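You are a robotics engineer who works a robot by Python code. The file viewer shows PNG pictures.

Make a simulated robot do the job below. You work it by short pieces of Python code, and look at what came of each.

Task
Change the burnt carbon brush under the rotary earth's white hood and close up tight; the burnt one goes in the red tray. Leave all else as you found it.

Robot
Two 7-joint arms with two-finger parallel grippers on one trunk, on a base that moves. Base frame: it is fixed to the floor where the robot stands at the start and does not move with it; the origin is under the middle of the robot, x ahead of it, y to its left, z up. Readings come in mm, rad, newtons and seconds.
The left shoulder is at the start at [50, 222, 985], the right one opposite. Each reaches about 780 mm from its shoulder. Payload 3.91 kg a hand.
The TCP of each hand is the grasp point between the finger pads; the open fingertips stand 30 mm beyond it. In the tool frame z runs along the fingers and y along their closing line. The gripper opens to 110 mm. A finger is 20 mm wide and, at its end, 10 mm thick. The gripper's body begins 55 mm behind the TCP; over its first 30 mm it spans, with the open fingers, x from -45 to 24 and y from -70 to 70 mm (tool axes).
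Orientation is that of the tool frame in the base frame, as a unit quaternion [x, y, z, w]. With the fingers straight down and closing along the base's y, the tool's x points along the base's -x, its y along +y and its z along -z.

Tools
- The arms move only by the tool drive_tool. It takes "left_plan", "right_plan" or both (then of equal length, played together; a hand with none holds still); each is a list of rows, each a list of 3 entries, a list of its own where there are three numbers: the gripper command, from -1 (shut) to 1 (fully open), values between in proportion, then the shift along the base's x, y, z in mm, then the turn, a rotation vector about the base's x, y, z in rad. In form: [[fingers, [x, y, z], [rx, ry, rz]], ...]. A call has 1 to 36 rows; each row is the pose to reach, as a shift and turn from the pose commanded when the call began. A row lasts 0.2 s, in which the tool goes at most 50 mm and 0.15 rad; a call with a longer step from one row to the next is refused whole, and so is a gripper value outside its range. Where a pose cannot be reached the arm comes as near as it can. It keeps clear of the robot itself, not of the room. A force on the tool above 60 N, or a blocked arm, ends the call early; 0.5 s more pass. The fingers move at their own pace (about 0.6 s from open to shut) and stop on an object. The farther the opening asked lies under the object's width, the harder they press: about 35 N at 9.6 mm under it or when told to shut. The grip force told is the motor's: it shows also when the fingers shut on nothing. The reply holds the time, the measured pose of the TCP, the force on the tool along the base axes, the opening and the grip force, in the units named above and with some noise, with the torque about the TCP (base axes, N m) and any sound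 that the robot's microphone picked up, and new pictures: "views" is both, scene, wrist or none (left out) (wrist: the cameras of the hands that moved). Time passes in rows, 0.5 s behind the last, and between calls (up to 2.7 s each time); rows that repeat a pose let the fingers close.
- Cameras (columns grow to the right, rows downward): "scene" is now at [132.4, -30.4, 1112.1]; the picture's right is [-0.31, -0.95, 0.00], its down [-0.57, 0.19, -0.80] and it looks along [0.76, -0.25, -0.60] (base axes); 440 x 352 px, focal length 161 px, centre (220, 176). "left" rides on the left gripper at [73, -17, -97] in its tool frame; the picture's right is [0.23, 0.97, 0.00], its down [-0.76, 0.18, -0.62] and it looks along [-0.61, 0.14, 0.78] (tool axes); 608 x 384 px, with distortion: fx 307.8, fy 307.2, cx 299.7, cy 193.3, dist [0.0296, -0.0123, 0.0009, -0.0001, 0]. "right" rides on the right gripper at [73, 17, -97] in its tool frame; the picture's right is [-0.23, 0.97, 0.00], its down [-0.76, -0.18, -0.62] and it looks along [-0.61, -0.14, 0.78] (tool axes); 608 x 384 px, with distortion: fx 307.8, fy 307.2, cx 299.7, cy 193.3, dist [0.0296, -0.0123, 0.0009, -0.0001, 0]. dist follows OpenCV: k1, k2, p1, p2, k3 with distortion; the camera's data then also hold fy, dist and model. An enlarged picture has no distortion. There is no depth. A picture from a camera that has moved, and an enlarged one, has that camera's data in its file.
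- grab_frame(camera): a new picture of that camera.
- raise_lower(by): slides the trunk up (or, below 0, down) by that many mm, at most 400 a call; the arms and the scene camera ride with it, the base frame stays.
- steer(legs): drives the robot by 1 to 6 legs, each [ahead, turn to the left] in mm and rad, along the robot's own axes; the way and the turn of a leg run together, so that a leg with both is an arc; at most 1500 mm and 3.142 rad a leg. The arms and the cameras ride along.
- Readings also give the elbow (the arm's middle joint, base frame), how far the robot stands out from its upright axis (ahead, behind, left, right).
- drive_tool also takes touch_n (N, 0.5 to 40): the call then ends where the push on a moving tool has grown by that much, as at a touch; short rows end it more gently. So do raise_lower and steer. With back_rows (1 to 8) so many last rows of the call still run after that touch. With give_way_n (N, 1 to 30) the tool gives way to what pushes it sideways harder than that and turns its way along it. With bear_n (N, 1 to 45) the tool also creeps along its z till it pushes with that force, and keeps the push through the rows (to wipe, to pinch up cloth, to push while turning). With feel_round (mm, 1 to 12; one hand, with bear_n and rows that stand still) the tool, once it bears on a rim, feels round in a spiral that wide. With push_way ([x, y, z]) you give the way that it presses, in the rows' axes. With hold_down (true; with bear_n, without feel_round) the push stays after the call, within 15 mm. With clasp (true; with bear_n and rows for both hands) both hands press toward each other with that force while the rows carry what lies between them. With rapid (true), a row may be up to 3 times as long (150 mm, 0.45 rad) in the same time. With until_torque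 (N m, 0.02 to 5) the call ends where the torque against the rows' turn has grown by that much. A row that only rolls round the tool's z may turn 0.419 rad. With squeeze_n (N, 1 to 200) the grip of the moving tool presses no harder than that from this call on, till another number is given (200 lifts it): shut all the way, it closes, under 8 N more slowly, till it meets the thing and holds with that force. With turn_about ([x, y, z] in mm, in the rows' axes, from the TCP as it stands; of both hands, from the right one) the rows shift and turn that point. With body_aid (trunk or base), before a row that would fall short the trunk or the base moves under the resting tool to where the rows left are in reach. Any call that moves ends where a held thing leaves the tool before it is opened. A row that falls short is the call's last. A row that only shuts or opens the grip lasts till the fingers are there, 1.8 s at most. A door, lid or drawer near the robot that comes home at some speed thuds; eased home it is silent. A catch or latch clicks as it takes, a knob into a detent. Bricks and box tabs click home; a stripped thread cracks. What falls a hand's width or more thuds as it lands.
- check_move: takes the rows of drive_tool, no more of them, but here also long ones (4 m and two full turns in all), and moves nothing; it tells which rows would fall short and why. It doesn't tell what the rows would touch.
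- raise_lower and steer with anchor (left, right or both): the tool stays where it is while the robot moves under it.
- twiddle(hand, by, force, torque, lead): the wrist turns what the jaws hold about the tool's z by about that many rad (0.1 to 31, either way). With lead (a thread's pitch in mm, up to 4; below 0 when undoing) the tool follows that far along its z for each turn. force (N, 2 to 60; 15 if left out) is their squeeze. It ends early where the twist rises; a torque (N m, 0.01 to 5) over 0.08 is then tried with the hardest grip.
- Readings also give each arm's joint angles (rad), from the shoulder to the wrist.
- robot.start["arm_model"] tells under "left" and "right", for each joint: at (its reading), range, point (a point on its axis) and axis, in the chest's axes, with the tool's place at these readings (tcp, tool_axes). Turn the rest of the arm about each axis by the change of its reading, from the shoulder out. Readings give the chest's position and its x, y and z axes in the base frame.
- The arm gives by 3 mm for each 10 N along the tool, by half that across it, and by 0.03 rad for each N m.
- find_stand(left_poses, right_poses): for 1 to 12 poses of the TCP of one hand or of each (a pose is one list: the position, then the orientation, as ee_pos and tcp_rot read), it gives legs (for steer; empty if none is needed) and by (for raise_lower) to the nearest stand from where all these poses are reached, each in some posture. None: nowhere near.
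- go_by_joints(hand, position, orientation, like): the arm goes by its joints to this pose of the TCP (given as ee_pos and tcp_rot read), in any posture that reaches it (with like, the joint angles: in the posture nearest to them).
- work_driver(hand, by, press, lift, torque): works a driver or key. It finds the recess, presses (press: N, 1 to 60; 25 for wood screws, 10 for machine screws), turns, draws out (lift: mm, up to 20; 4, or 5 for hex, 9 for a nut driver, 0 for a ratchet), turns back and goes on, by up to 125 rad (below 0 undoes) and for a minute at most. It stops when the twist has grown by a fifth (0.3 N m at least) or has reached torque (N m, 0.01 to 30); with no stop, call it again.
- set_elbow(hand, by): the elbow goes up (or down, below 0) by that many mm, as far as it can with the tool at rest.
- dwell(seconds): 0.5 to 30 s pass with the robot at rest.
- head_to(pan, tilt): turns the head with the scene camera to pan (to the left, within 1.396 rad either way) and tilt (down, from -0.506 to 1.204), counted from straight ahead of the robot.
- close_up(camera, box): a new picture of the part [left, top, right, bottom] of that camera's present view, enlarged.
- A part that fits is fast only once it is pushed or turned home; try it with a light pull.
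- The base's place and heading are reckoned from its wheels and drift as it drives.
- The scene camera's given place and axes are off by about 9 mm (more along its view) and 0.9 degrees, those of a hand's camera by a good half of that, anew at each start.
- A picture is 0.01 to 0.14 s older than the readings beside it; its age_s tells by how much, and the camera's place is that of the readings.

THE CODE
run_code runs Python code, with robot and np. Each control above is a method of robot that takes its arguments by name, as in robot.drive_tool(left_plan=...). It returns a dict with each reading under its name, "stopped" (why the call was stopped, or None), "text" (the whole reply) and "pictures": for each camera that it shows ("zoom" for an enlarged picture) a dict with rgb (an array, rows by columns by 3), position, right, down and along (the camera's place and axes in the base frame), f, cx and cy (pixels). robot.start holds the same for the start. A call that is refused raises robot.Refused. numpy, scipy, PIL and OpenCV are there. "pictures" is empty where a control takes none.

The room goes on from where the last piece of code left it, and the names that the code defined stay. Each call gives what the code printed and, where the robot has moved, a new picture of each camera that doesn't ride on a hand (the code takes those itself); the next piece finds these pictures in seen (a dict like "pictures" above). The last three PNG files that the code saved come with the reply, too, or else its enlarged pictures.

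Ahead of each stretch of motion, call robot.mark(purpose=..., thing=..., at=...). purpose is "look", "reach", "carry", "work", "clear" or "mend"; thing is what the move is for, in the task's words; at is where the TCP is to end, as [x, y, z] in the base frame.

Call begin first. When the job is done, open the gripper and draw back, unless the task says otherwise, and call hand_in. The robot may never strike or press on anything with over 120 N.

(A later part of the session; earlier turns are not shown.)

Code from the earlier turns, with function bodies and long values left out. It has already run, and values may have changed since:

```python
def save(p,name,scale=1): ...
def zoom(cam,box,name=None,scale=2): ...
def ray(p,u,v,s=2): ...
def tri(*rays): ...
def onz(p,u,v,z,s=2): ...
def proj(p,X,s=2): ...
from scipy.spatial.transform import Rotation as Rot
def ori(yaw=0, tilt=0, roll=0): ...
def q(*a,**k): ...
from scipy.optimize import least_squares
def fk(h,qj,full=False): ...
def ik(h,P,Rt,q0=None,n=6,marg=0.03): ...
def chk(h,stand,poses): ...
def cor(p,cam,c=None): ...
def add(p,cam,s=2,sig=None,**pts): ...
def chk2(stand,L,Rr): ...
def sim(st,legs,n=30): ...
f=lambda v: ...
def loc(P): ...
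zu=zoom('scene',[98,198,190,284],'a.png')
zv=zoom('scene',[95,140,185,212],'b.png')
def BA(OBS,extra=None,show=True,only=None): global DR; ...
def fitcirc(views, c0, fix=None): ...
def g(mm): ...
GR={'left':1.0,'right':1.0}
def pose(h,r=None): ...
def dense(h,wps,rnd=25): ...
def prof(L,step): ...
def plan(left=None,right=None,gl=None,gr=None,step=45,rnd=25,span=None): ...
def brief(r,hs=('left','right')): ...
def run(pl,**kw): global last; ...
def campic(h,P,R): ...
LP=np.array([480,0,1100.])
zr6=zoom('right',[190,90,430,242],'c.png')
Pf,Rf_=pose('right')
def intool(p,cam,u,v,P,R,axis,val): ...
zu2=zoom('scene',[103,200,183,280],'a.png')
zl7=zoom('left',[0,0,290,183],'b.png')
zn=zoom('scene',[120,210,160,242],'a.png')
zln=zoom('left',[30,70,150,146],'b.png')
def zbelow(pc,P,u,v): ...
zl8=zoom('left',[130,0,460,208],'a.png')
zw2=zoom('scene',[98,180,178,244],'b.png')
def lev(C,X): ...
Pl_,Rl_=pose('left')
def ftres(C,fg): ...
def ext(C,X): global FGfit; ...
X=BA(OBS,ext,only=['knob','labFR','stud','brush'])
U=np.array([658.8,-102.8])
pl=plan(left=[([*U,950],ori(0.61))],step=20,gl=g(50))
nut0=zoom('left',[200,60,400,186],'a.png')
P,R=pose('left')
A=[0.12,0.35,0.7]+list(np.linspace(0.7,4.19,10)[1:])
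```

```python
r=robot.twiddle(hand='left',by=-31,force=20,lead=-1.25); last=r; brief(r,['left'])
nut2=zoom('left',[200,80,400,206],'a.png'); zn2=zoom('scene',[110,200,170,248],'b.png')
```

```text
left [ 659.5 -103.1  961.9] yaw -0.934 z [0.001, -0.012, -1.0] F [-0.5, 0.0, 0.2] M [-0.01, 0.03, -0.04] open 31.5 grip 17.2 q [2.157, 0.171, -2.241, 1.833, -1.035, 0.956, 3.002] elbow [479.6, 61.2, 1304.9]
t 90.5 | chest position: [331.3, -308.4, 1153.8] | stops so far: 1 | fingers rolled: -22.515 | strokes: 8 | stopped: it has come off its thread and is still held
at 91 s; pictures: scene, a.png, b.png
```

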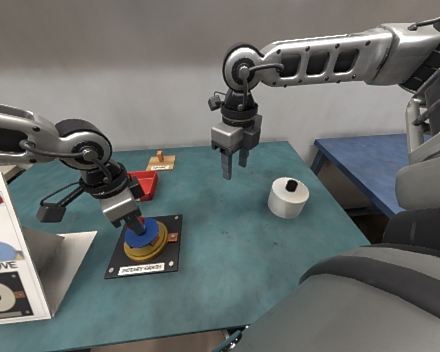

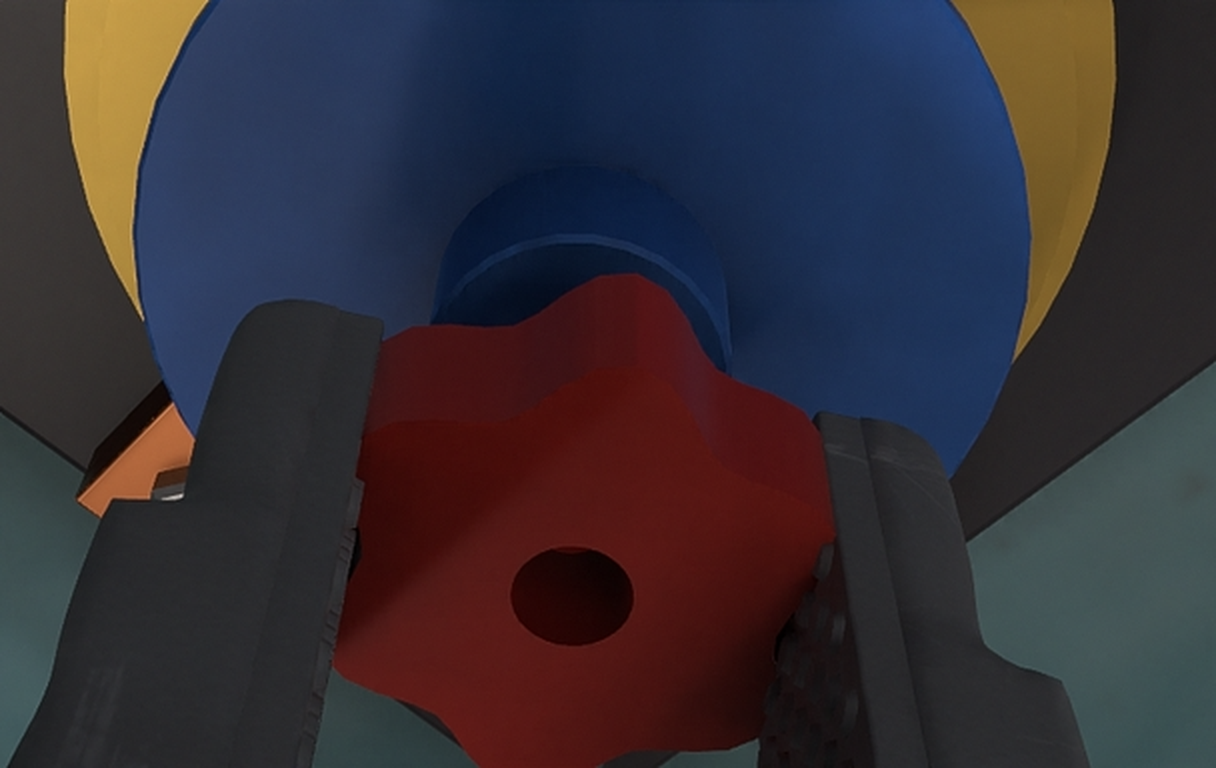

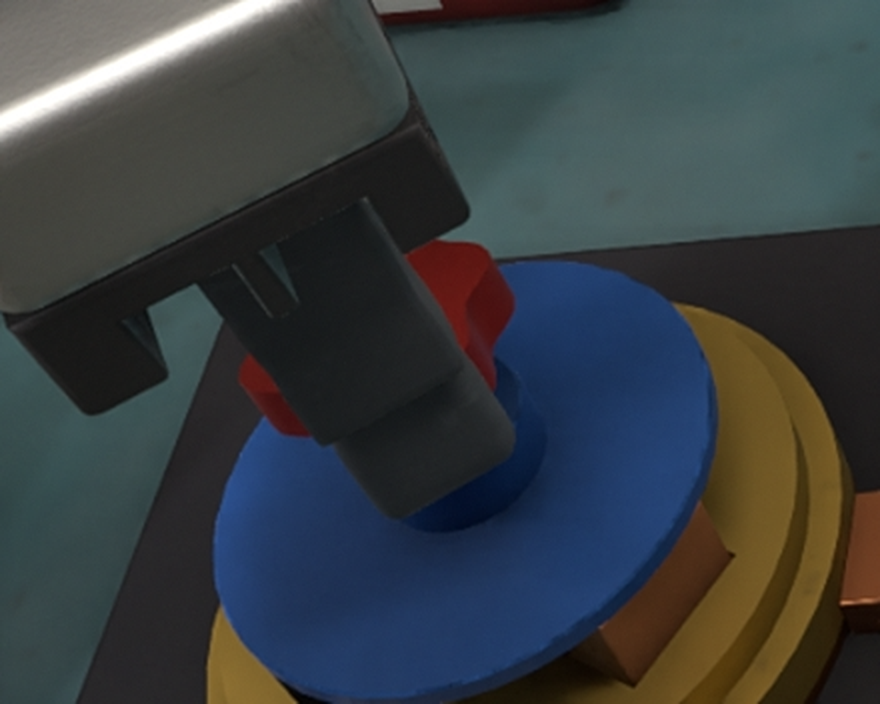

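```python
NUT_OFF=pose('left')
for yaw in (-1.3,-1.6,-1.9,-2.1): print(yaw,proj(campic('left',LP,ori(yaw)),[[*U,880],[*U,950]],1).tolist())
zl7c=cor(zl7,'left'); zlnc=cor(zln,'left'); zl8c=cor(zl8,'left')
zb_=fitcirc([(zu2,'scene',[(300,440),(400,492),(520,445),(600,365),(629,280)]),(zl7,'left',[(370,209),(500,262),(600,370),(637,480)]),(zl8,'left',[(400,130),(612,33),(825,140),(880,300)])],[*U,885,48],[0,1]); print(zb_)
print('hub base',fitcirc([(zn,'scene',[(460,583),(560,535),(604,445)]),(zln,'left',[(580,261),(700,320),(768,430)])],[*U,910,13],[0,1]))
a,b=[onz(zlnc,u,v,882) for u,v in [(1121,243),(1147,470)]]; m=(a+b)/2; print(a,b,np.linalg.norm(a-b),np.linalg.norm(m[:2]-U),np.arctan2(*(m[:2]-U)[::-1]),np.arctan2(*(b-a)[1::-1])+np.pi/2)
a,b=[onz(zl8c,u,v,882) for u,v in [(463,143),(616,93)]]; m=(a+b)/2; print(a,b,np.linalg.norm(a-b),np.linalg.norm(m[:2]-U),np.arctan2(*(m[:2]-U)[::-1]),np.arctan2(*(b-a)[1::-1])+np.pi/2)
```

```text
-1.3 [[381.6601530614654, 192.3464355406255], [394.4935256808935, 230.5932999458286]]
-1.6 [[425.2490751609905, 167.14764846820418], [446.40269629864366, 204.05753903897494]]
-1.9 [[466.4786158770364, 128.80073469831115], [497.6812708703702, 162.61119275010506]]
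-2.1 [[491.45647721841976, 94.82681719095568], [530.588811484432, 124.7732027156012]]
(array([ 658.8, -102.8,  882.2,   48.3]), np.float64(1.5240796259741742))
hub base (array([ 658.8, -102.8,  906.2,   13.5]), np.float64(0.32841946904667196))
[624.7 -78.7 882. ] [645.6 -64.2 882. ] 25.50408022808189 39.24154613793533 2.2180118267445335 2.1758948292757783
[ 653.6 -142.9  882. ] [ 630.5 -132.   882. ] 25.497546057289703 38.46331285395008 -2.020903960567487 4.2693471491673245
at 91 s; pictures: none, as the robot has not moved
```

```python
LP=np.array([475,0,1095.])
robot.mark(purpose='carry',thing='red star nut',at=LP.tolist())
r=run(dict(left_plan=[[-1,[0,0,z],[0,0,0]] for z in (5,14,26,36)]),touch_n=10,squeeze_n=200)
print(r['stopped'])
if r['stopped'] is None:
    pl=plan(left=[([600,-95,1060],ori(-1.25)),(LP,ori(-1.95))],right=[([*U,1005],ori(-2.31)),([*U,980],None)],span={'left':(0,0.75),'right':(0.2,1)})
    c=robot.check_move(**pl)['text']; print(c)
    if c.startswith('every'):
        r=run(pl,views='wrist'); save(r['pictures']['left'],'c.png',2)
        zr7=zoom('right',[150,0,480,208],'a.png'); zn3=zoom('scene',[110,200,170,248],'b.png')
```

```text
left [ 659.  -104.   996.1] yaw -0.934 z [0.001, -0.012, -1.0] F [-0.2, 0.6, -0.3] M [-0.02, 0.0, 0.01] open 31.0 grip 34.2 q [2.218, 0.204, -2.189, 1.826, -0.974, 1.038, 2.969] elbow [464.6, 61.4, 1323.0]
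t 92.3 | left joints allow a turn about the tool's z of: [6.109, -0.349] | chest position: [331.2, -308.4, 1153.8] | stops so far: 1
None
every row is in reach
left [ 474.3    1.8 1095.5] yaw -1.946 z [0.003, 0.002, -1.0] F [-0.1, -0.5, -0.7] M [0.0, -0.01, 0.03] open 31.0 grip 33.8 q [2.512, 1.04, -2.019, 2.368, -0.99, 1.541, 1.916] elbow [248.8, 179.8, 1282.4]
right [ 658.3 -102.6  980.8] yaw -2.306 z [0.0, 0.0, -1.0] F [0.0, 0.4, 0.3] M [0.01, 0.0, 0.0] open 52.1 grip 0.1 q [1.915, 0.138, -1.895, 1.689, -1.25, 1.272, 1.101] elbow [741.3, -368.6, 1250.3]
t 95.1 | left joints allow a turn about the tool's z of: [5.061, -1.222] | right joints allow a turn about the tool's z of: [2.443, -4.014] | chest position: [331.7, -308.5, 1154.4] | stops so far: 1
at 95 s; pictures: scene, c.png, a.png, b.png
```

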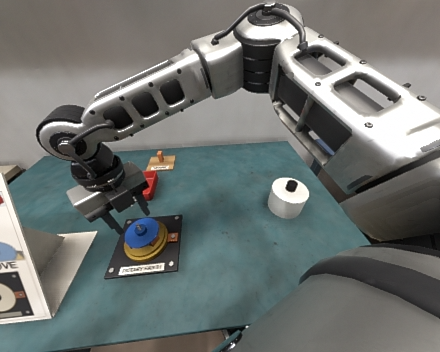

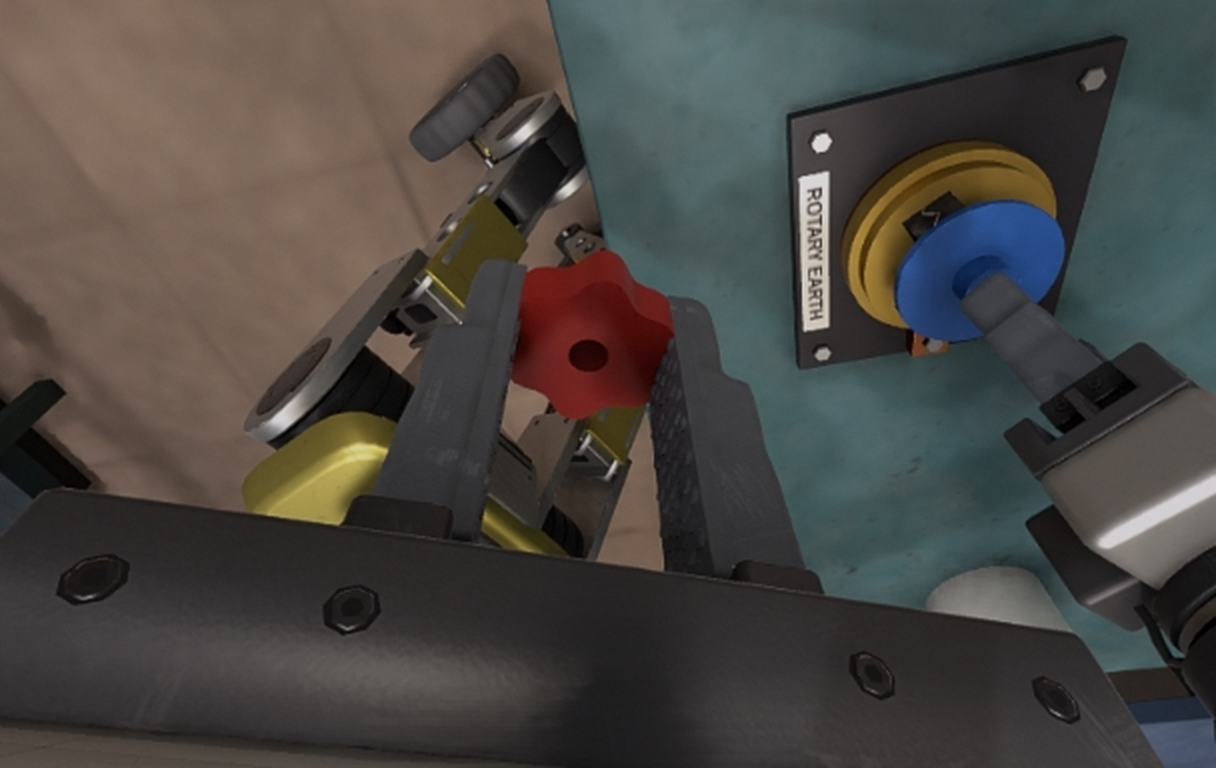

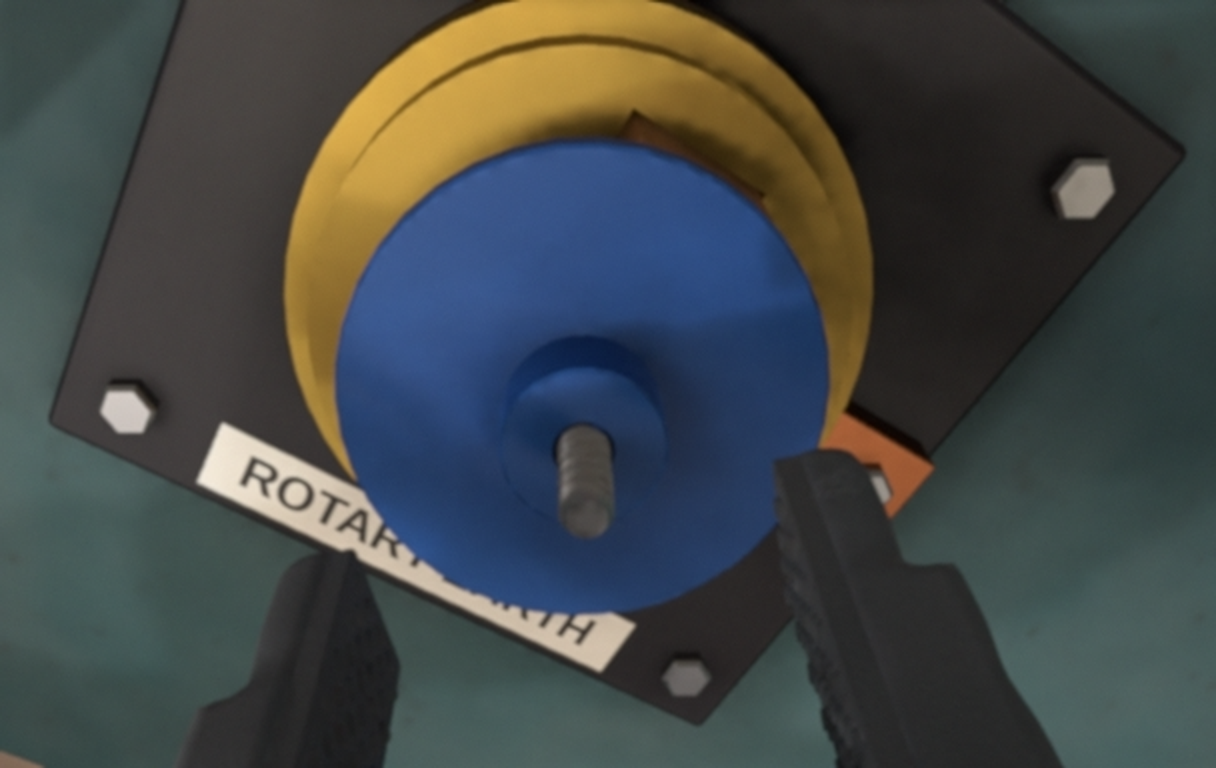

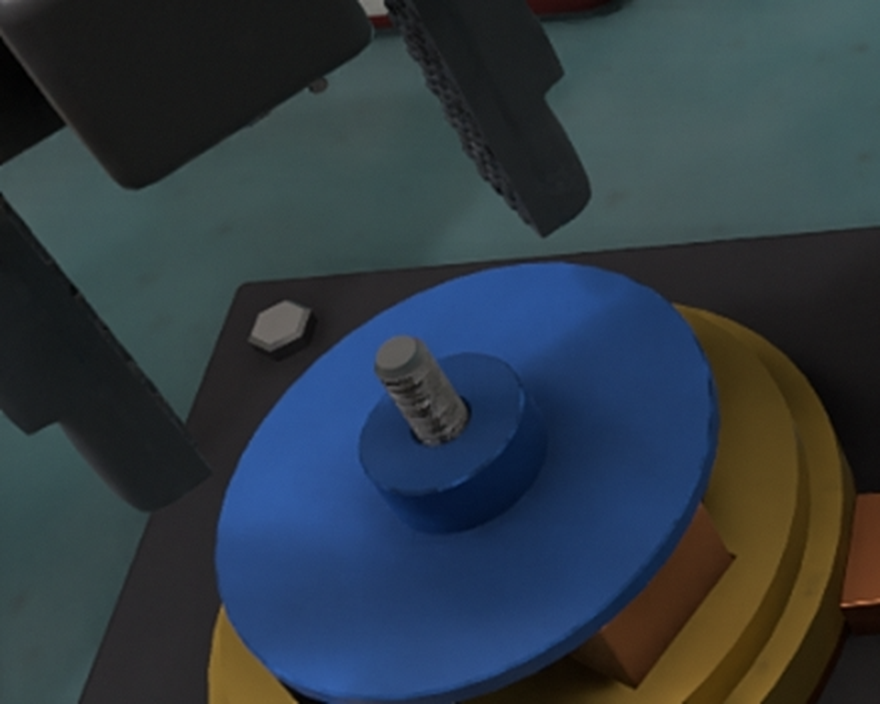

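```python
def mount(p,cam,P,R):
    pc=cor(p,cam); return dict(position=R.inv().apply(pc['position']-P),**{k:R.inv().apply(pc[k]) for k in ('right','down','along')})
MT={'right':mount(zr6,'right',Pf,Rf_),'left':mount(zl8,'left',Pl_,Rl_)}
def at_pose(p,cam,P=np.zeros(3),R=Rot.identity()):
    o=dict(p); o['position']=P+R.apply(MT[cam]['position'])
    for k in ('right','down','along'): o[k]=R.apply(MT[cam][k])
    return o
def pnp(p,cam,P0,R0,**pts):
    W=np.array([X[k] for k in pts]); uv=np.array(list(pts.values()),float)
    f=lambda x: np.r_[((proj(at_pose(p,cam,P0+x[:3],Rot.from_rotvec(x[3:])*R0),W)-uv)/(2*p['f'])/0.0012).ravel(),x[:3]/1.5,x[3:]/0.003]
    r=least_squares(f,np.zeros(6),x_scale=[1,1,1,.003,.003,.003])
    print('pnp',P0+r.x[:3],'d',r.x[:3],np.round(r.x[3:],4).tolist(),'res',np.abs(r.fun[:-6]).max().round(1))
    return P0+r.x[:3],Rot.from_rotvec(r.x[3:])*R0
Pt,Rt=pnp(zr7,'right',*pose('right'),boltFL=(126,411),boltBR=(1085,190),boltFR=(686,679),labFL=(197,482),labBL=(223,423),labFR=(601,671),labBR=(636,626),stud=(586,516))
print(onz(at_pose(zr7,'right',Pt,Rt),586,516,939.6),onz(at_pose(zr7,'right',Pt,Rt),584,446,918.2))
robot.mark(purpose='reach',thing='blue plate',at=[658.8,-102.8,935])
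off=pose('right')[0]-Pt
r=run(plan(right=[(np.r_[U,941]+off,ori(-2.31))],gr=g(42),step=25))
d=np.r_[U,934]+off-pose('right')[0]
r=run(dict(right_plan=[[g(42),(d*t).tolist(),[0,0,0]] for t in (0.4,0.7,1)]),touch_n=3)
zr8=zoom('right',[150,0,480,208],'a.png'); zoom('scene',[110,200,170,248],'b.png')
```

```text
pnp [ 657.4 -101.9  978.7] d [-0.9  0.7 -2.1] [-0.0016, 0.0011, -0.0002] res 0.9
[ 658.9 -103.1  939.6] [ 659.2 -103.1  918.2]
right [ 659.5 -105.9  942.8] yaw -2.306 z [0.0, 0.0, -1.0] F [-0.2, 0.0, -0.6] M [0.0, 0.04, 0.05] open 41.8 grip 0.0 q [1.852, 0.127, -1.95, 1.693, -1.318, 1.21, 1.121] elbow [742.6, -361.7, 1230.4]
t 96.0 | right joints allow a turn about the tool's z of: [2.443, -4.014] | chest position: [331.7, -308.6, 1154.5] | stops so far: 1
right [ 659.4 -102.   935.3] yaw -2.307 z [0.0, 0.0, -1.0] F [-0.4, -0.2, -0.4] M [0.03, 0.0, -0.02] open 41.8 grip 0.0 q [1.838, 0.117, -1.958, 1.682, -1.33, 1.199, 1.122] elbow [741.9, -360.8, 1224.3]
t 97.0 | right joints allow a turn about the tool's z of: [2.443, -4.014] | chest position: [331.7, -308.7, 1154.5] | stops so far: 1
at 97 s; pictures: scene, a.png, b.png
```

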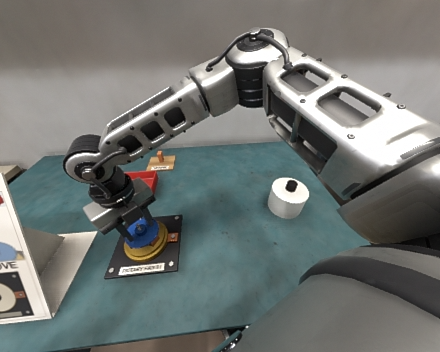

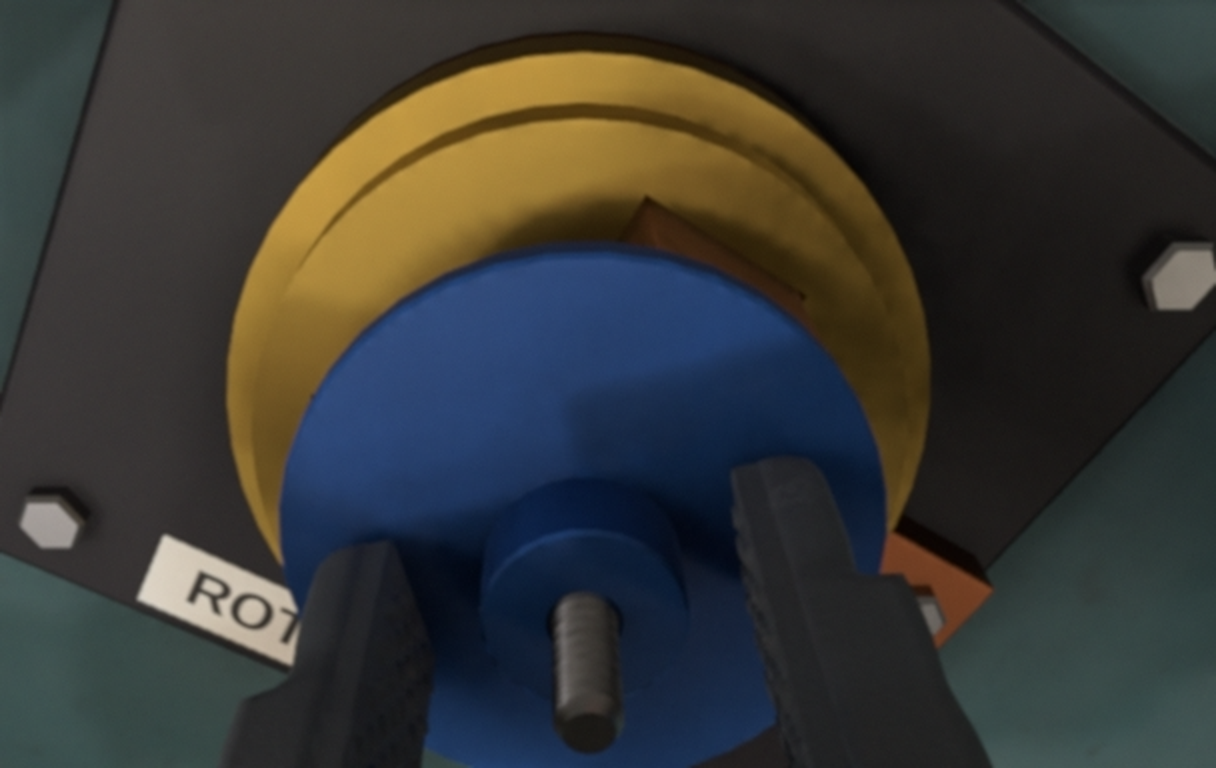

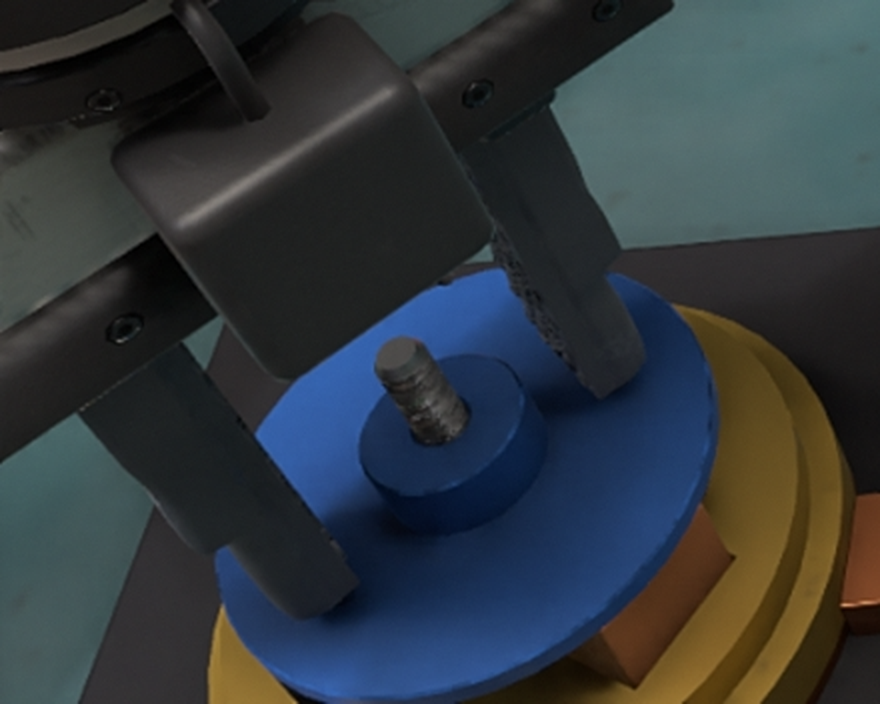

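```python
Pt,Rt=pnp(zr8,'right',*pose('right'),boltFL=(50,523),boltBR=(1184,276),labFL=(137,599),labBL=(163,535),stud=(588,731))
print(Rt.inv().apply(np.r_[U,912]-Pt))
EST={'right':Pt.copy(),'left':pose('left')[0]}
def pose(h,r=None):
    if r is not None: return np.array(r[h+'_ee_pos'],float),Rot.from_quat(r[h+'_tcp_rot'])
    return EST[h].copy(),Rot.from_quat(last[h+'_tcp_rot'])
def run(pl,**kw):
    global last
    r=robot.drive_tool(**pl,**kw); last=r; hs=[h for h in ('left','right') if h+'_plan' in pl]
    for h in hs:
        GR[h]=pl[h+'_plan'][-1][0]; d=np.array(pl[h+'_plan'][-1][1],float); m=np.array(r[h+'_ee_pos'])
        if r['stopped'] or 'bear_n' in kw or 'give_way_n' in kw or 'turn_about' in kw:
            n=np.linalg.norm(d)
            if n>0 and 'bear_n' not in kw and 'give_way_n' not in kw and 'turn_about' not in kw: EST[h]=EST[h]+d/n*np.dot(m-EST[h],d/n)
            else: EST[h]=m
        else: EST[h]=EST[h]+d
        if np.linalg.norm(EST[h]-m)>6: EST[h]=m; print('est reset')
        print(h,'est',EST[h])
    brief(r,hs); return r
```

```text
pnp [ 658.9 -101.8  933.6] d [-0.5  0.2 -1.7] [-0.0031, 0.0024, 0.0009] res 1.0
[-0.7  0.6 21.6]
at 97 s; pictures: none, as the robot has not moved
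```

```python
r=run(dict(right_plan=[[-1,[-0.1,-0.9,0],[0,0,0]]]*2))
PL_HOME=pose('right'); pl_home_pic=zoom('right',[150,20,480,228],'c.png')
robot.mark(purpose='carry',thing='blue plate',at=[650,-295,876])
r=run(dict(right_plan=[[-1,[0,0,z],[0,0,0]] for z in (4,12,24,36,48)]),touch_n=10)
zr9=zoom('right',[150,20,480,228],'a.png'); zn4=zoom('scene',[103,200,183,280],'b.png')
```

```text
right est [ 658.8 -102.7  933.6]
right [ 659.5 -102.2  935.1] yaw -2.306 z [0.0, 0.0, -1.0] F [-1.5, -0.2, -1.0] M [0.0, 0.0, -0.02] open 25.2 grip 34.7 q [1.838, 0.117, -1.958, 1.682, -1.33, 1.201, 1.122] elbow [741.9, -360.8, 1224.3]
t 97.8 | right joints allow a turn about the tool's z of: [2.443, -4.014] | chest position: [331.7, -308.6, 1154.5] | stops so far: 1
right est [ 658.8 -102.7  981.6]
right [ 661.1 -103.9  983.3] yaw -2.306 z [0.0, 0.0, -1.0] F [-0.3, -0.4, -2.1] M [-0.02, -0.05, 0.01] open 25.2 grip 35.0 q [1.915, 0.147, -1.885, 1.686, -1.251, 1.286, 1.094] elbow [740.7, -370.9, 1249.7]
t 100.1 | right joints allow a turn about the tool's z of: [2.443, -4.014] | chest position: [331.7, -308.6, 1154.5] | stops so far: 1
at 100 s; pictures: scene, c.png, a.png, b.png
```

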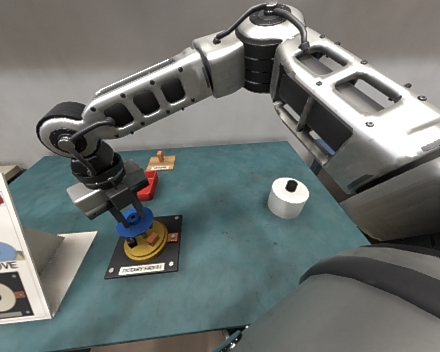

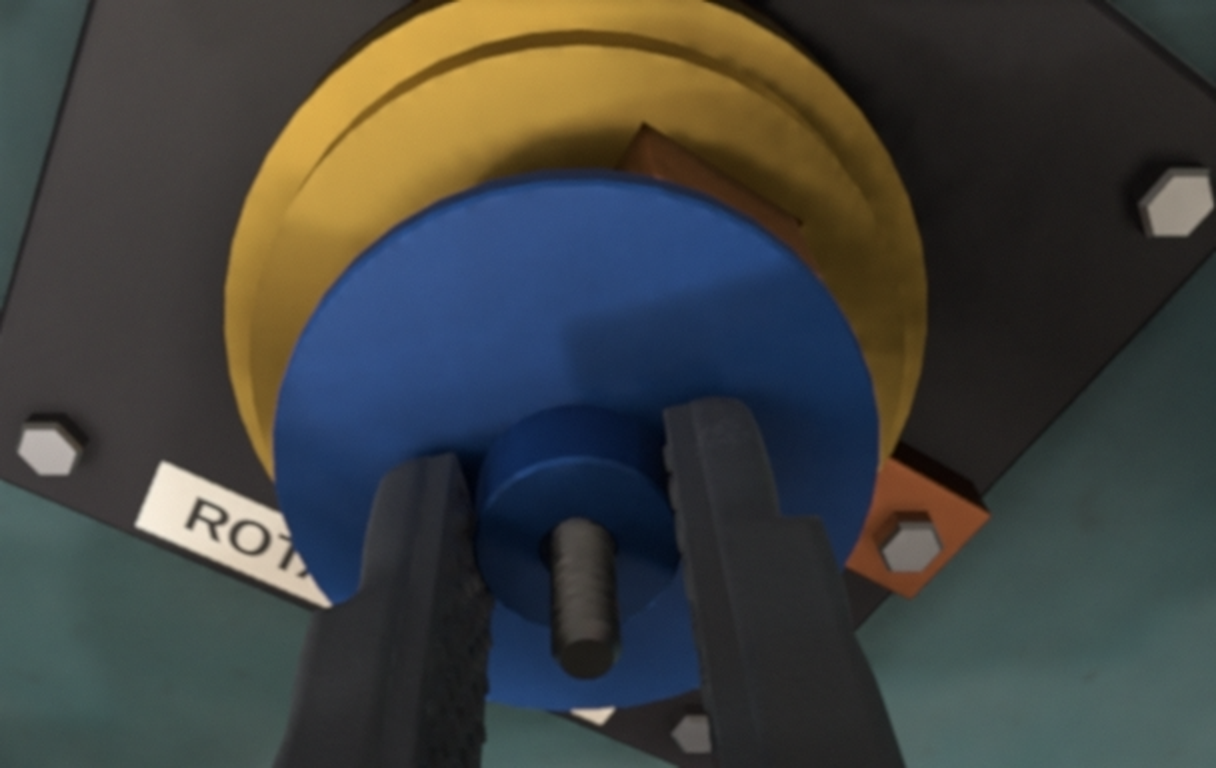

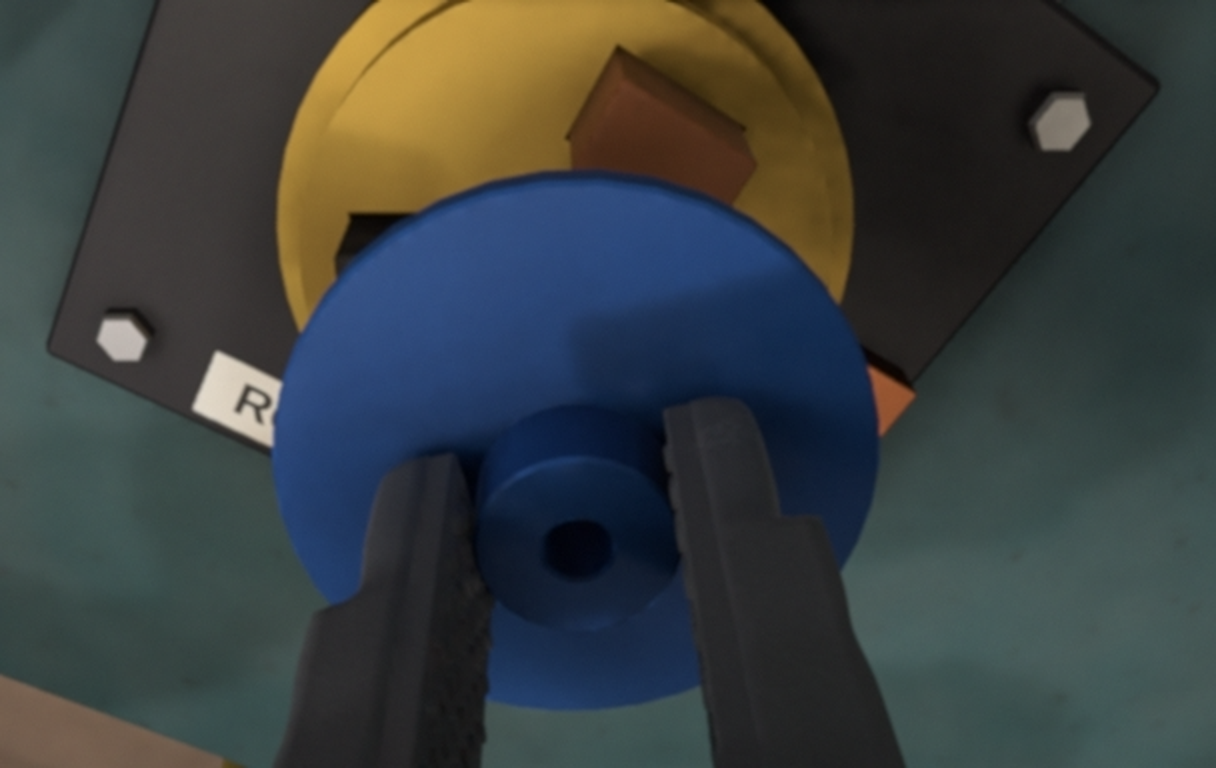

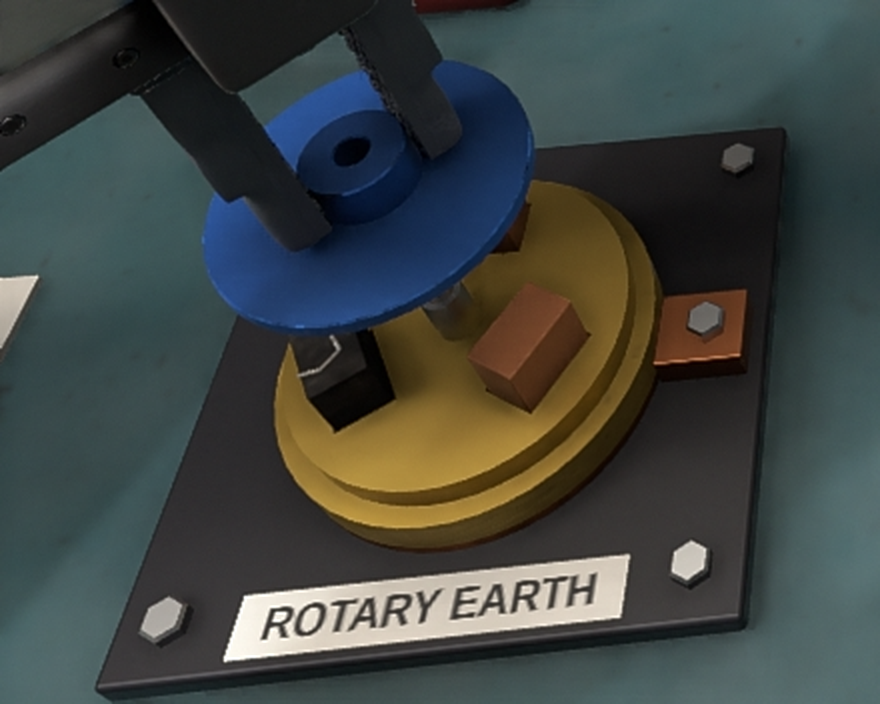

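```python
Pt,Rt=pnp(zr9,'right',*pose('right'),boltFL=(122,338),boltBR=(1062,123),labFL=(192,408),labBL=(216,351)); EST['right']=Pt
PP=np.array([650,-295.])
r=run(plan(right=[([657,-170,984],None),([*PP,935],None),([*PP,882],None)],rnd=30))
r=run(dict(right_plan=[[-1,[0,0,-z],[0,0,0]] for z in (2,4,6,8,10,12)]),touch_n=3)
zu3=zoom('scene',[110,205,176,265],'a.png'); zl9=zoom('left',[380,10,608,190],'b.png'); zoom('right',[150,20,480,228],'c.png')
```

```text
pnp [ 660.  -103.2  982. ] d [ 1.2 -0.5  0.4] [-0.0002, -0.0005, 0.0009] res 0.3
right est [ 650. -295.  882.]
right [ 648.8 -294.8  884.4] yaw -2.306 z [0.0, 0.0, -1.0] F [0.4, 0.3, -2.4] M [0.01, -0.01, -0.04] open 25.2 grip 35.0 q [1.859, 0.653, -2.217, 2.344, -1.737, 1.082, 1.314] elbow [767.9, -518.6, 1214.2]
t 102.0 | right joints allow a turn about the tool's z of: [1.745, -4.363] | chest position: [331.7, -308.7, 1154.3] | stops so far: 1
right est [ 650.  -295.   877.4]
right [ 651.1 -293.2  877.4] yaw -2.306 z [0.0, 0.0, -1.0] F [0.1, 0.1, -2.5] M [0.02, -0.01, 0.03] open 25.2 grip 34.7 q [1.84, 0.648, -2.222, 2.334, -1.758, 1.075, 1.319] elbow [771.4, -514.5, 1204.7]
t 103.5 | right joints allow a turn about the tool's z of: [1.745, -4.363] | chest position: [331.8, -308.7, 1154.2] | stops so far: 1 | stopped in row 5 (right hand): the force on the tool changed by as much as was asked; the commanded pose now lies on the row's line, as far along as the tool got
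at 104 s; pictures: scene, a.png, b.png, c.png
```

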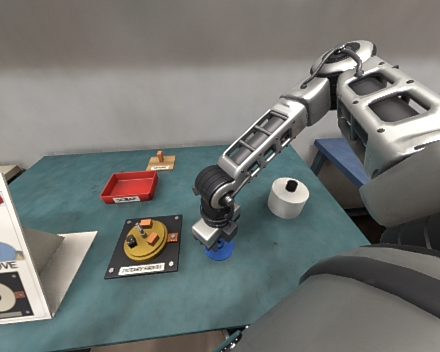

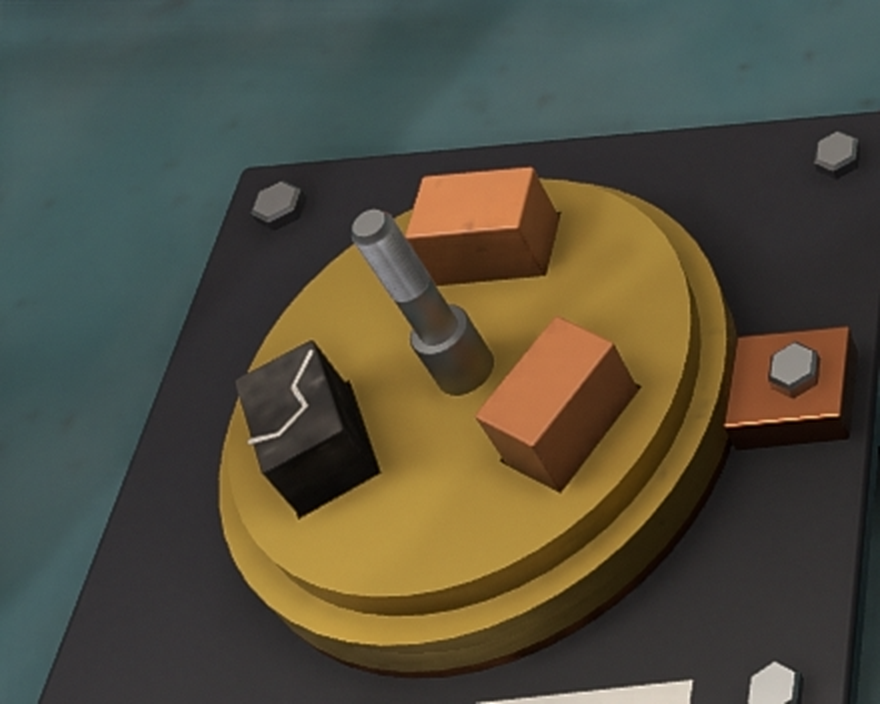

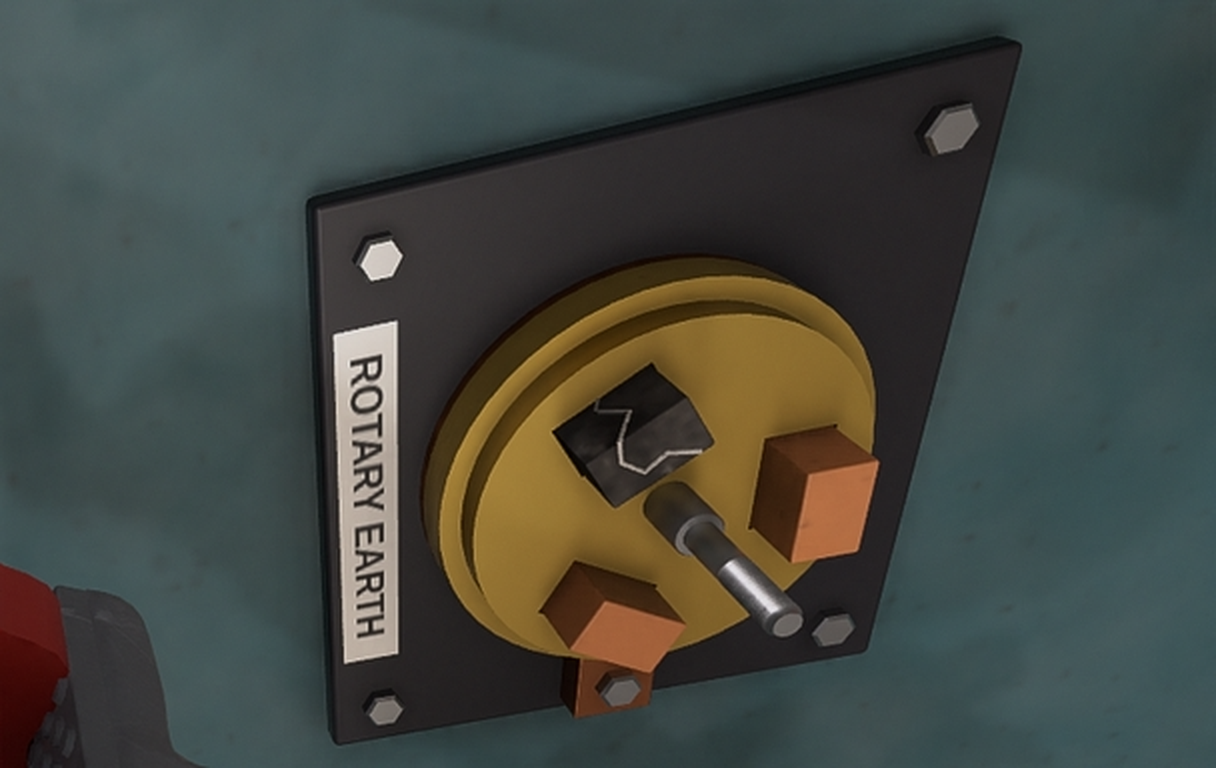

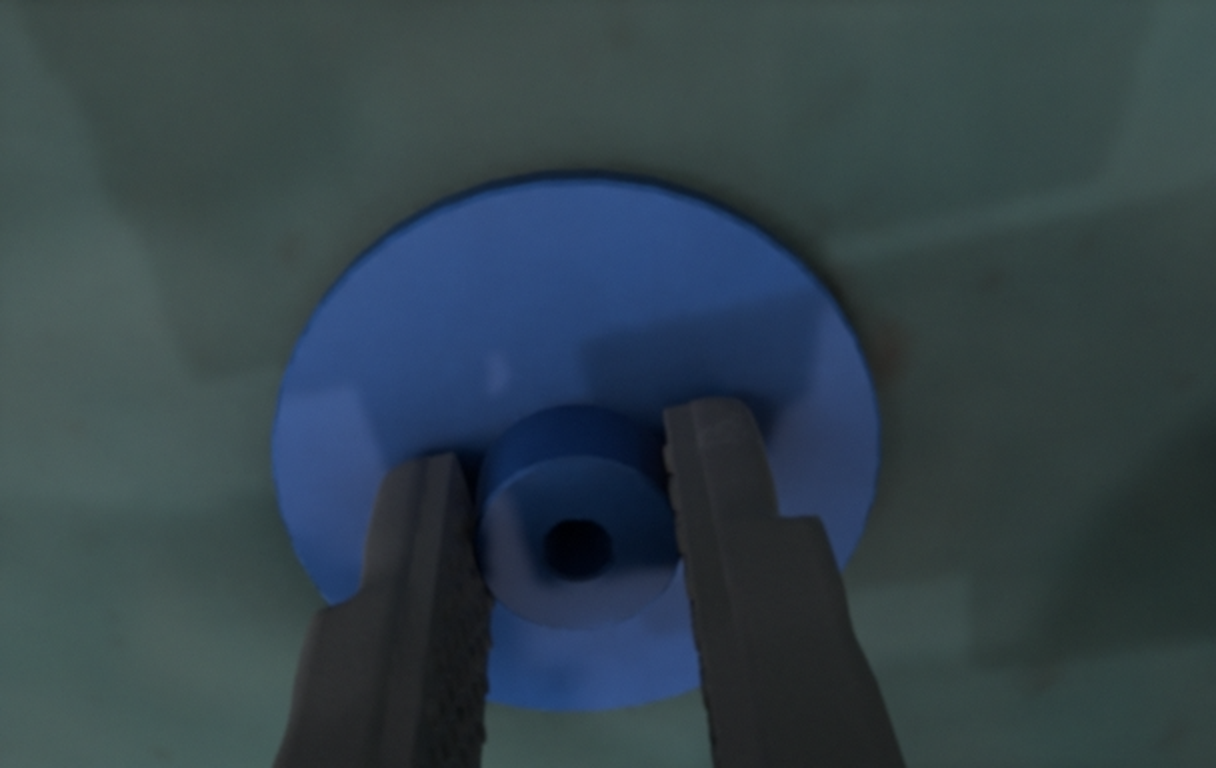

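```python
def refit(p,cam,**pts):
    # small correction of a standing camera from the unit's marks
    pc=cor(p,cam); W=np.array([X[k] for k in pts]); uv=np.array(list(pts.values()),float)
    f=lambda x: np.r_[((proj(cor(pc,cam,x),W)-uv)/(2*p['f'])/0.0008).ravel(),x[:3]/0.003,x[3:]/2]
    r=least_squares(f,np.zeros(6),x_scale=[.003]*3+[1]*3); print('refit',np.round(r.x,4).tolist(),np.abs(r.fun[:-6]).max().round(1)); return cor(pc,cam,r.x)
SC=refit(zu3,'scene',boltBL=(275,200),boltBR=(835,150),lug=(793,366),stud=(371,223),labBR=(692,681))
LC=refit(zl9,'left',boltFL=(381,259),boltBL=(953,130),boltFR=(385,710),boltBR=(834,630),lug=(622,690),stud=(787,624),labFL=(333,335),labBL=(397,321),labFR=(344,663),labBR=(398,654))
def like(p,C):
    o=dict(p); o.update({k:C[k] for k in ('position','right','down','along')}); return o
T=[tri(ray(SC,*a),ray(LC,*b)) for a,b in [((236,380),(686,396)),((312,341),(715,443)),((344,431),(615,507)),((266,474),(583,464))]]
print(T); B=np.mean([t[0] for t in T],0); print('burnt top',B,np.linalg.norm(B[:2]-U),np.arctan2(*(B[:2]-U)[::-1]))
T=[tri(ray(SC,*a),ray(LC,*b)) for a,b in [((423,176),(879,461)),((532,168),(858,552)),((518,227),(793,562)),((406,236),(808,474))]]
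print(T); print('sound top',np.mean([t[0] for t in T],0))
print('pocket',tri(ray(SC,299,517),ray(LC,552,432)),onz(SC,381,471,882),onz(SC,348,381,882),onz(LC,654,362,882))
zvs=like(zv,SC); print('tray',[onz(zvs,u,v,879) for u,v in [(47,560),(535,525),(598,298),(182,326)]],'board',X['board'])
print('spare',[onz(zvs,u,v,895) for u,v in [(616,109),(652,107),(644,139),(606,141)]],X['brush'],X['padBL'],X['spFL'])
CH=np.array([331.6,-308.7,1154.4]); RZ=Rot.from_rotvec([0,0,0.4902])
def ikw(h,P,R,q0=None,n=1):
    e,qq,k=ik(h,RZ.inv().apply(np.array(P)-CH),RZ.inv()*R,q0 if q0 is not None else last[h+'_joint angles'],n); pts=fk(h,qq,True)[2]
    print(np.array(P),'err',round(e,1),np.round(qq,2).tolist(),'elbow',RZ.apply(pts[3])+CH,'wrist',RZ.apply(pts[5])+CH); return qq
def lean(bearing,t): return Rot.from_rotvec(t*np.array([np.sin(bearing),-np.cos(bearing),0]))
qq=ikw('right',[*B[:2],912],ori(-0.97))
for t in (0,0.2,0.35,0.5): ikw('right',np.array([855,-5,888])-lean(0.9,t).apply([0,0,-20]),lean(0.9,t)*ori(-2.24),qq)
for t in (0.8,0.9,1.0,1.1,1.2):
    R=lean(0.078,t)*ori(0.078-np.pi); ikw('right',np.array([1028,-46,885])-R.apply([0,0,16]),R,qq)
```

```text
refit [0.0002, 0.0004, -0.0029, -0.0647, -0.5687, -1.0934] 1.2
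refit [-0.0022, -0.0013, 0.0012, -1.6026, 2.1514, -0.959] 0.8
[(array([647.3, -64.9, 899.1]), [0.1, 0.1]), (array([656. , -77.6, 899.4]), [0.2, 0.2]), (array([636.2, -91.7, 898.8]), [0.1, 0.1]), (array([627.2, -79.2, 898.5]), [0.3, 0.3])]
burnt top [641.7 -78.4 898.9] 29.839601403387274 2.181935770058522
[(array([695.4, -87.6, 899.9]), [0.1, 0.1]), (array([ 697.2, -112. ,  900.2]), [0.2, 0.2]), (array([ 682.5, -113.2,  899.4]), [0.2, 0.2]), (array([680.2, -89. , 899.5]), [0.3, 0.3])]
sound top [ 688.8 -100.5  899.8]
pocket (array([626.7, -79.2, 880.2]), [0.2, 0.2]) [635.5 -93.7 882. ] [655.7 -79.1 882. ] [647.  -63.4 882. ]
tray [array([796.8,  89.5, 879. ]), array([808.8, -67.8, 879. ]), array([928.1, -55.4, 879. ]), array([915.1, 101.5, 879. ])] board [ 657.4   56.7 1106. ]
spare [array([1038.3,  -36.6,  895. ]), array([1039.5,  -52.1,  895. ]), array([1014.6,  -55. ,  895. ]), array([1013.6,  -39.1,  895. ])] [1028.   -45.5  894. ] [1061.4   12.1  850.2] [967.7 -16.1 852. ]
[641.7 -78.4 912. ] err 0.0 [1.71, 0.04, -1.89, 1.6, -1.44, 1.26, -0.17] elbow [ 738.6 -336.  1188.7] wrist [ 641.6  -78.4 1102. ]
[855.  -5. 908.] err 15.7 [1.48, -0.35, -1.68, 0.14, -1.51, 1.42, 0.07] elbow [ 663.9 -247.8 1126.2] wrist [ 841.6  -22.  1098.8]
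[852.5  -8.1 907.6] err 0.0 [1.55, -0.1, -1.85, 0.65, -1.43, 1.2, 0.35] elbow [ 716.  -298.7 1142.4] wrist [ 829.   -37.6 1093.8]
[850.7 -10.4 906.8] err 0.0 [1.6, 0.03, -1.91, 0.96, -1.54, 1.0, 0.56] elbow [ 738.6 -332.  1155.6] wrist [ 810.2  -61.4 1085.3]
[849.  -12.5 905.6] err 0.0 [1.62, 0.12, -1.96, 1.16, -1.73, 0.85, 0.78] elbow [ 750.6 -355.2 1161.5] wrist [ 792.4  -83.8 1072.3]
[1016.6  -46.9  896.1] err 7.7 [1.37, -0.25, -1.95, 0.14, -2.02, 0.84, 1.16] elbow [ 681.1 -270.  1090.4] wrist [ 875.3  -65.8 1028.5]
[1015.5  -47.   894.9] err 2.6 [1.34, -0.27, -2.01, 0.14, -2.12, 0.81, 1.29] elbow [ 676.1 -267.8 1082.7] wrist [ 865.5  -61.4 1013.2]
[1014.6  -47.   893.6] err 0.0 [1.35, -0.24, -2.13, 0.25, -2.22, 0.82, 1.5] elbow [ 683.3 -275.1 1081.5] wrist [855.2 -59.5 996.3]
[1013.8  -47.1  892.3] err 0.0 [1.34, -0.21, -2.16, 0.34, -2.39, 0.85, 1.68] elbow [ 687.7 -280.7 1078.3] wrist [845.  -60.3 978.5]
[1013.1  -47.2  890.8] err 0.0 [1.31, -0.23, -2.21, 0.32, -2.52, 0.87, 1.82] elbow [ 682.4 -279.3 1068.6] wrist [836.6 -60.9 959.7]
at 104 s; pictures: none, as the robot has not moved
```

```python
robot.mark(purpose='clear',thing='blue plate',at=[650,-295,920])
r=run(dict(right_plan=[[g(40),[0,0,-0.7],[0,0,0]]]))
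PL_TAB=pose('right'); pl_tab_pic=zoom('right',[150,20,480,228])
robot.mark(purpose='reach',thing='burnt carbon brush',at=[641.7,-78.4,911])
YB=2.175-np.pi
pl=plan(right=[([*PP,925],None),([648,-190,992],ori(-1.7)),([*B[:2],992],ori(YB)),([*B[:2],945],None)],rnd=20)
c=robot.check_move(**pl)['text']; print(c)
if c.startswith('every'):
    r=run(pl); zr10=zoom('right',[130,20,500,254],'a.png'); zoom('left',[380,10,608,190],'b.png')
```

```text
right est [ 650.  -295.   876.7]
right [ 648.9 -293.4  876.6] yaw -2.307 z [0.0, 0.0, -1.0] F [-0.7, 0.6, 0.1] M [0.01, 0.04, -0.01] open 40.3 grip 0.0 q [1.836, 0.646, -2.222, 2.332, -1.761, 1.073, 1.319] elbow [771.4, -514.5, 1204.7]
t 104.0 | right joints allow a turn about the tool's z of: [1.745, -4.363] | chest position: [331.7, -308.7, 1154.3] | stops so far: 1
every row is in reach
right est [641.7 -78.4 945. ]
right [641.  -78.  944.1] yaw -0.968 z [-0.001, -0.002, -1.0] F [0.1, 0.8, 0.0] M [0.01, 0.01, 0.05] open 40.3 grip 0.0 q [1.782, 0.047, -1.861, 1.604, -1.358, 1.292, -0.188] elbow [736.4, -338.0, 1209.7]
t 107.3 | right joints allow a turn about the tool's z of: [3.665, -2.793] | chest position: [331.4, -309.1, 1153.5] | stops so far: 1
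at 107 s; pictures: scene, a.png, b.png
```

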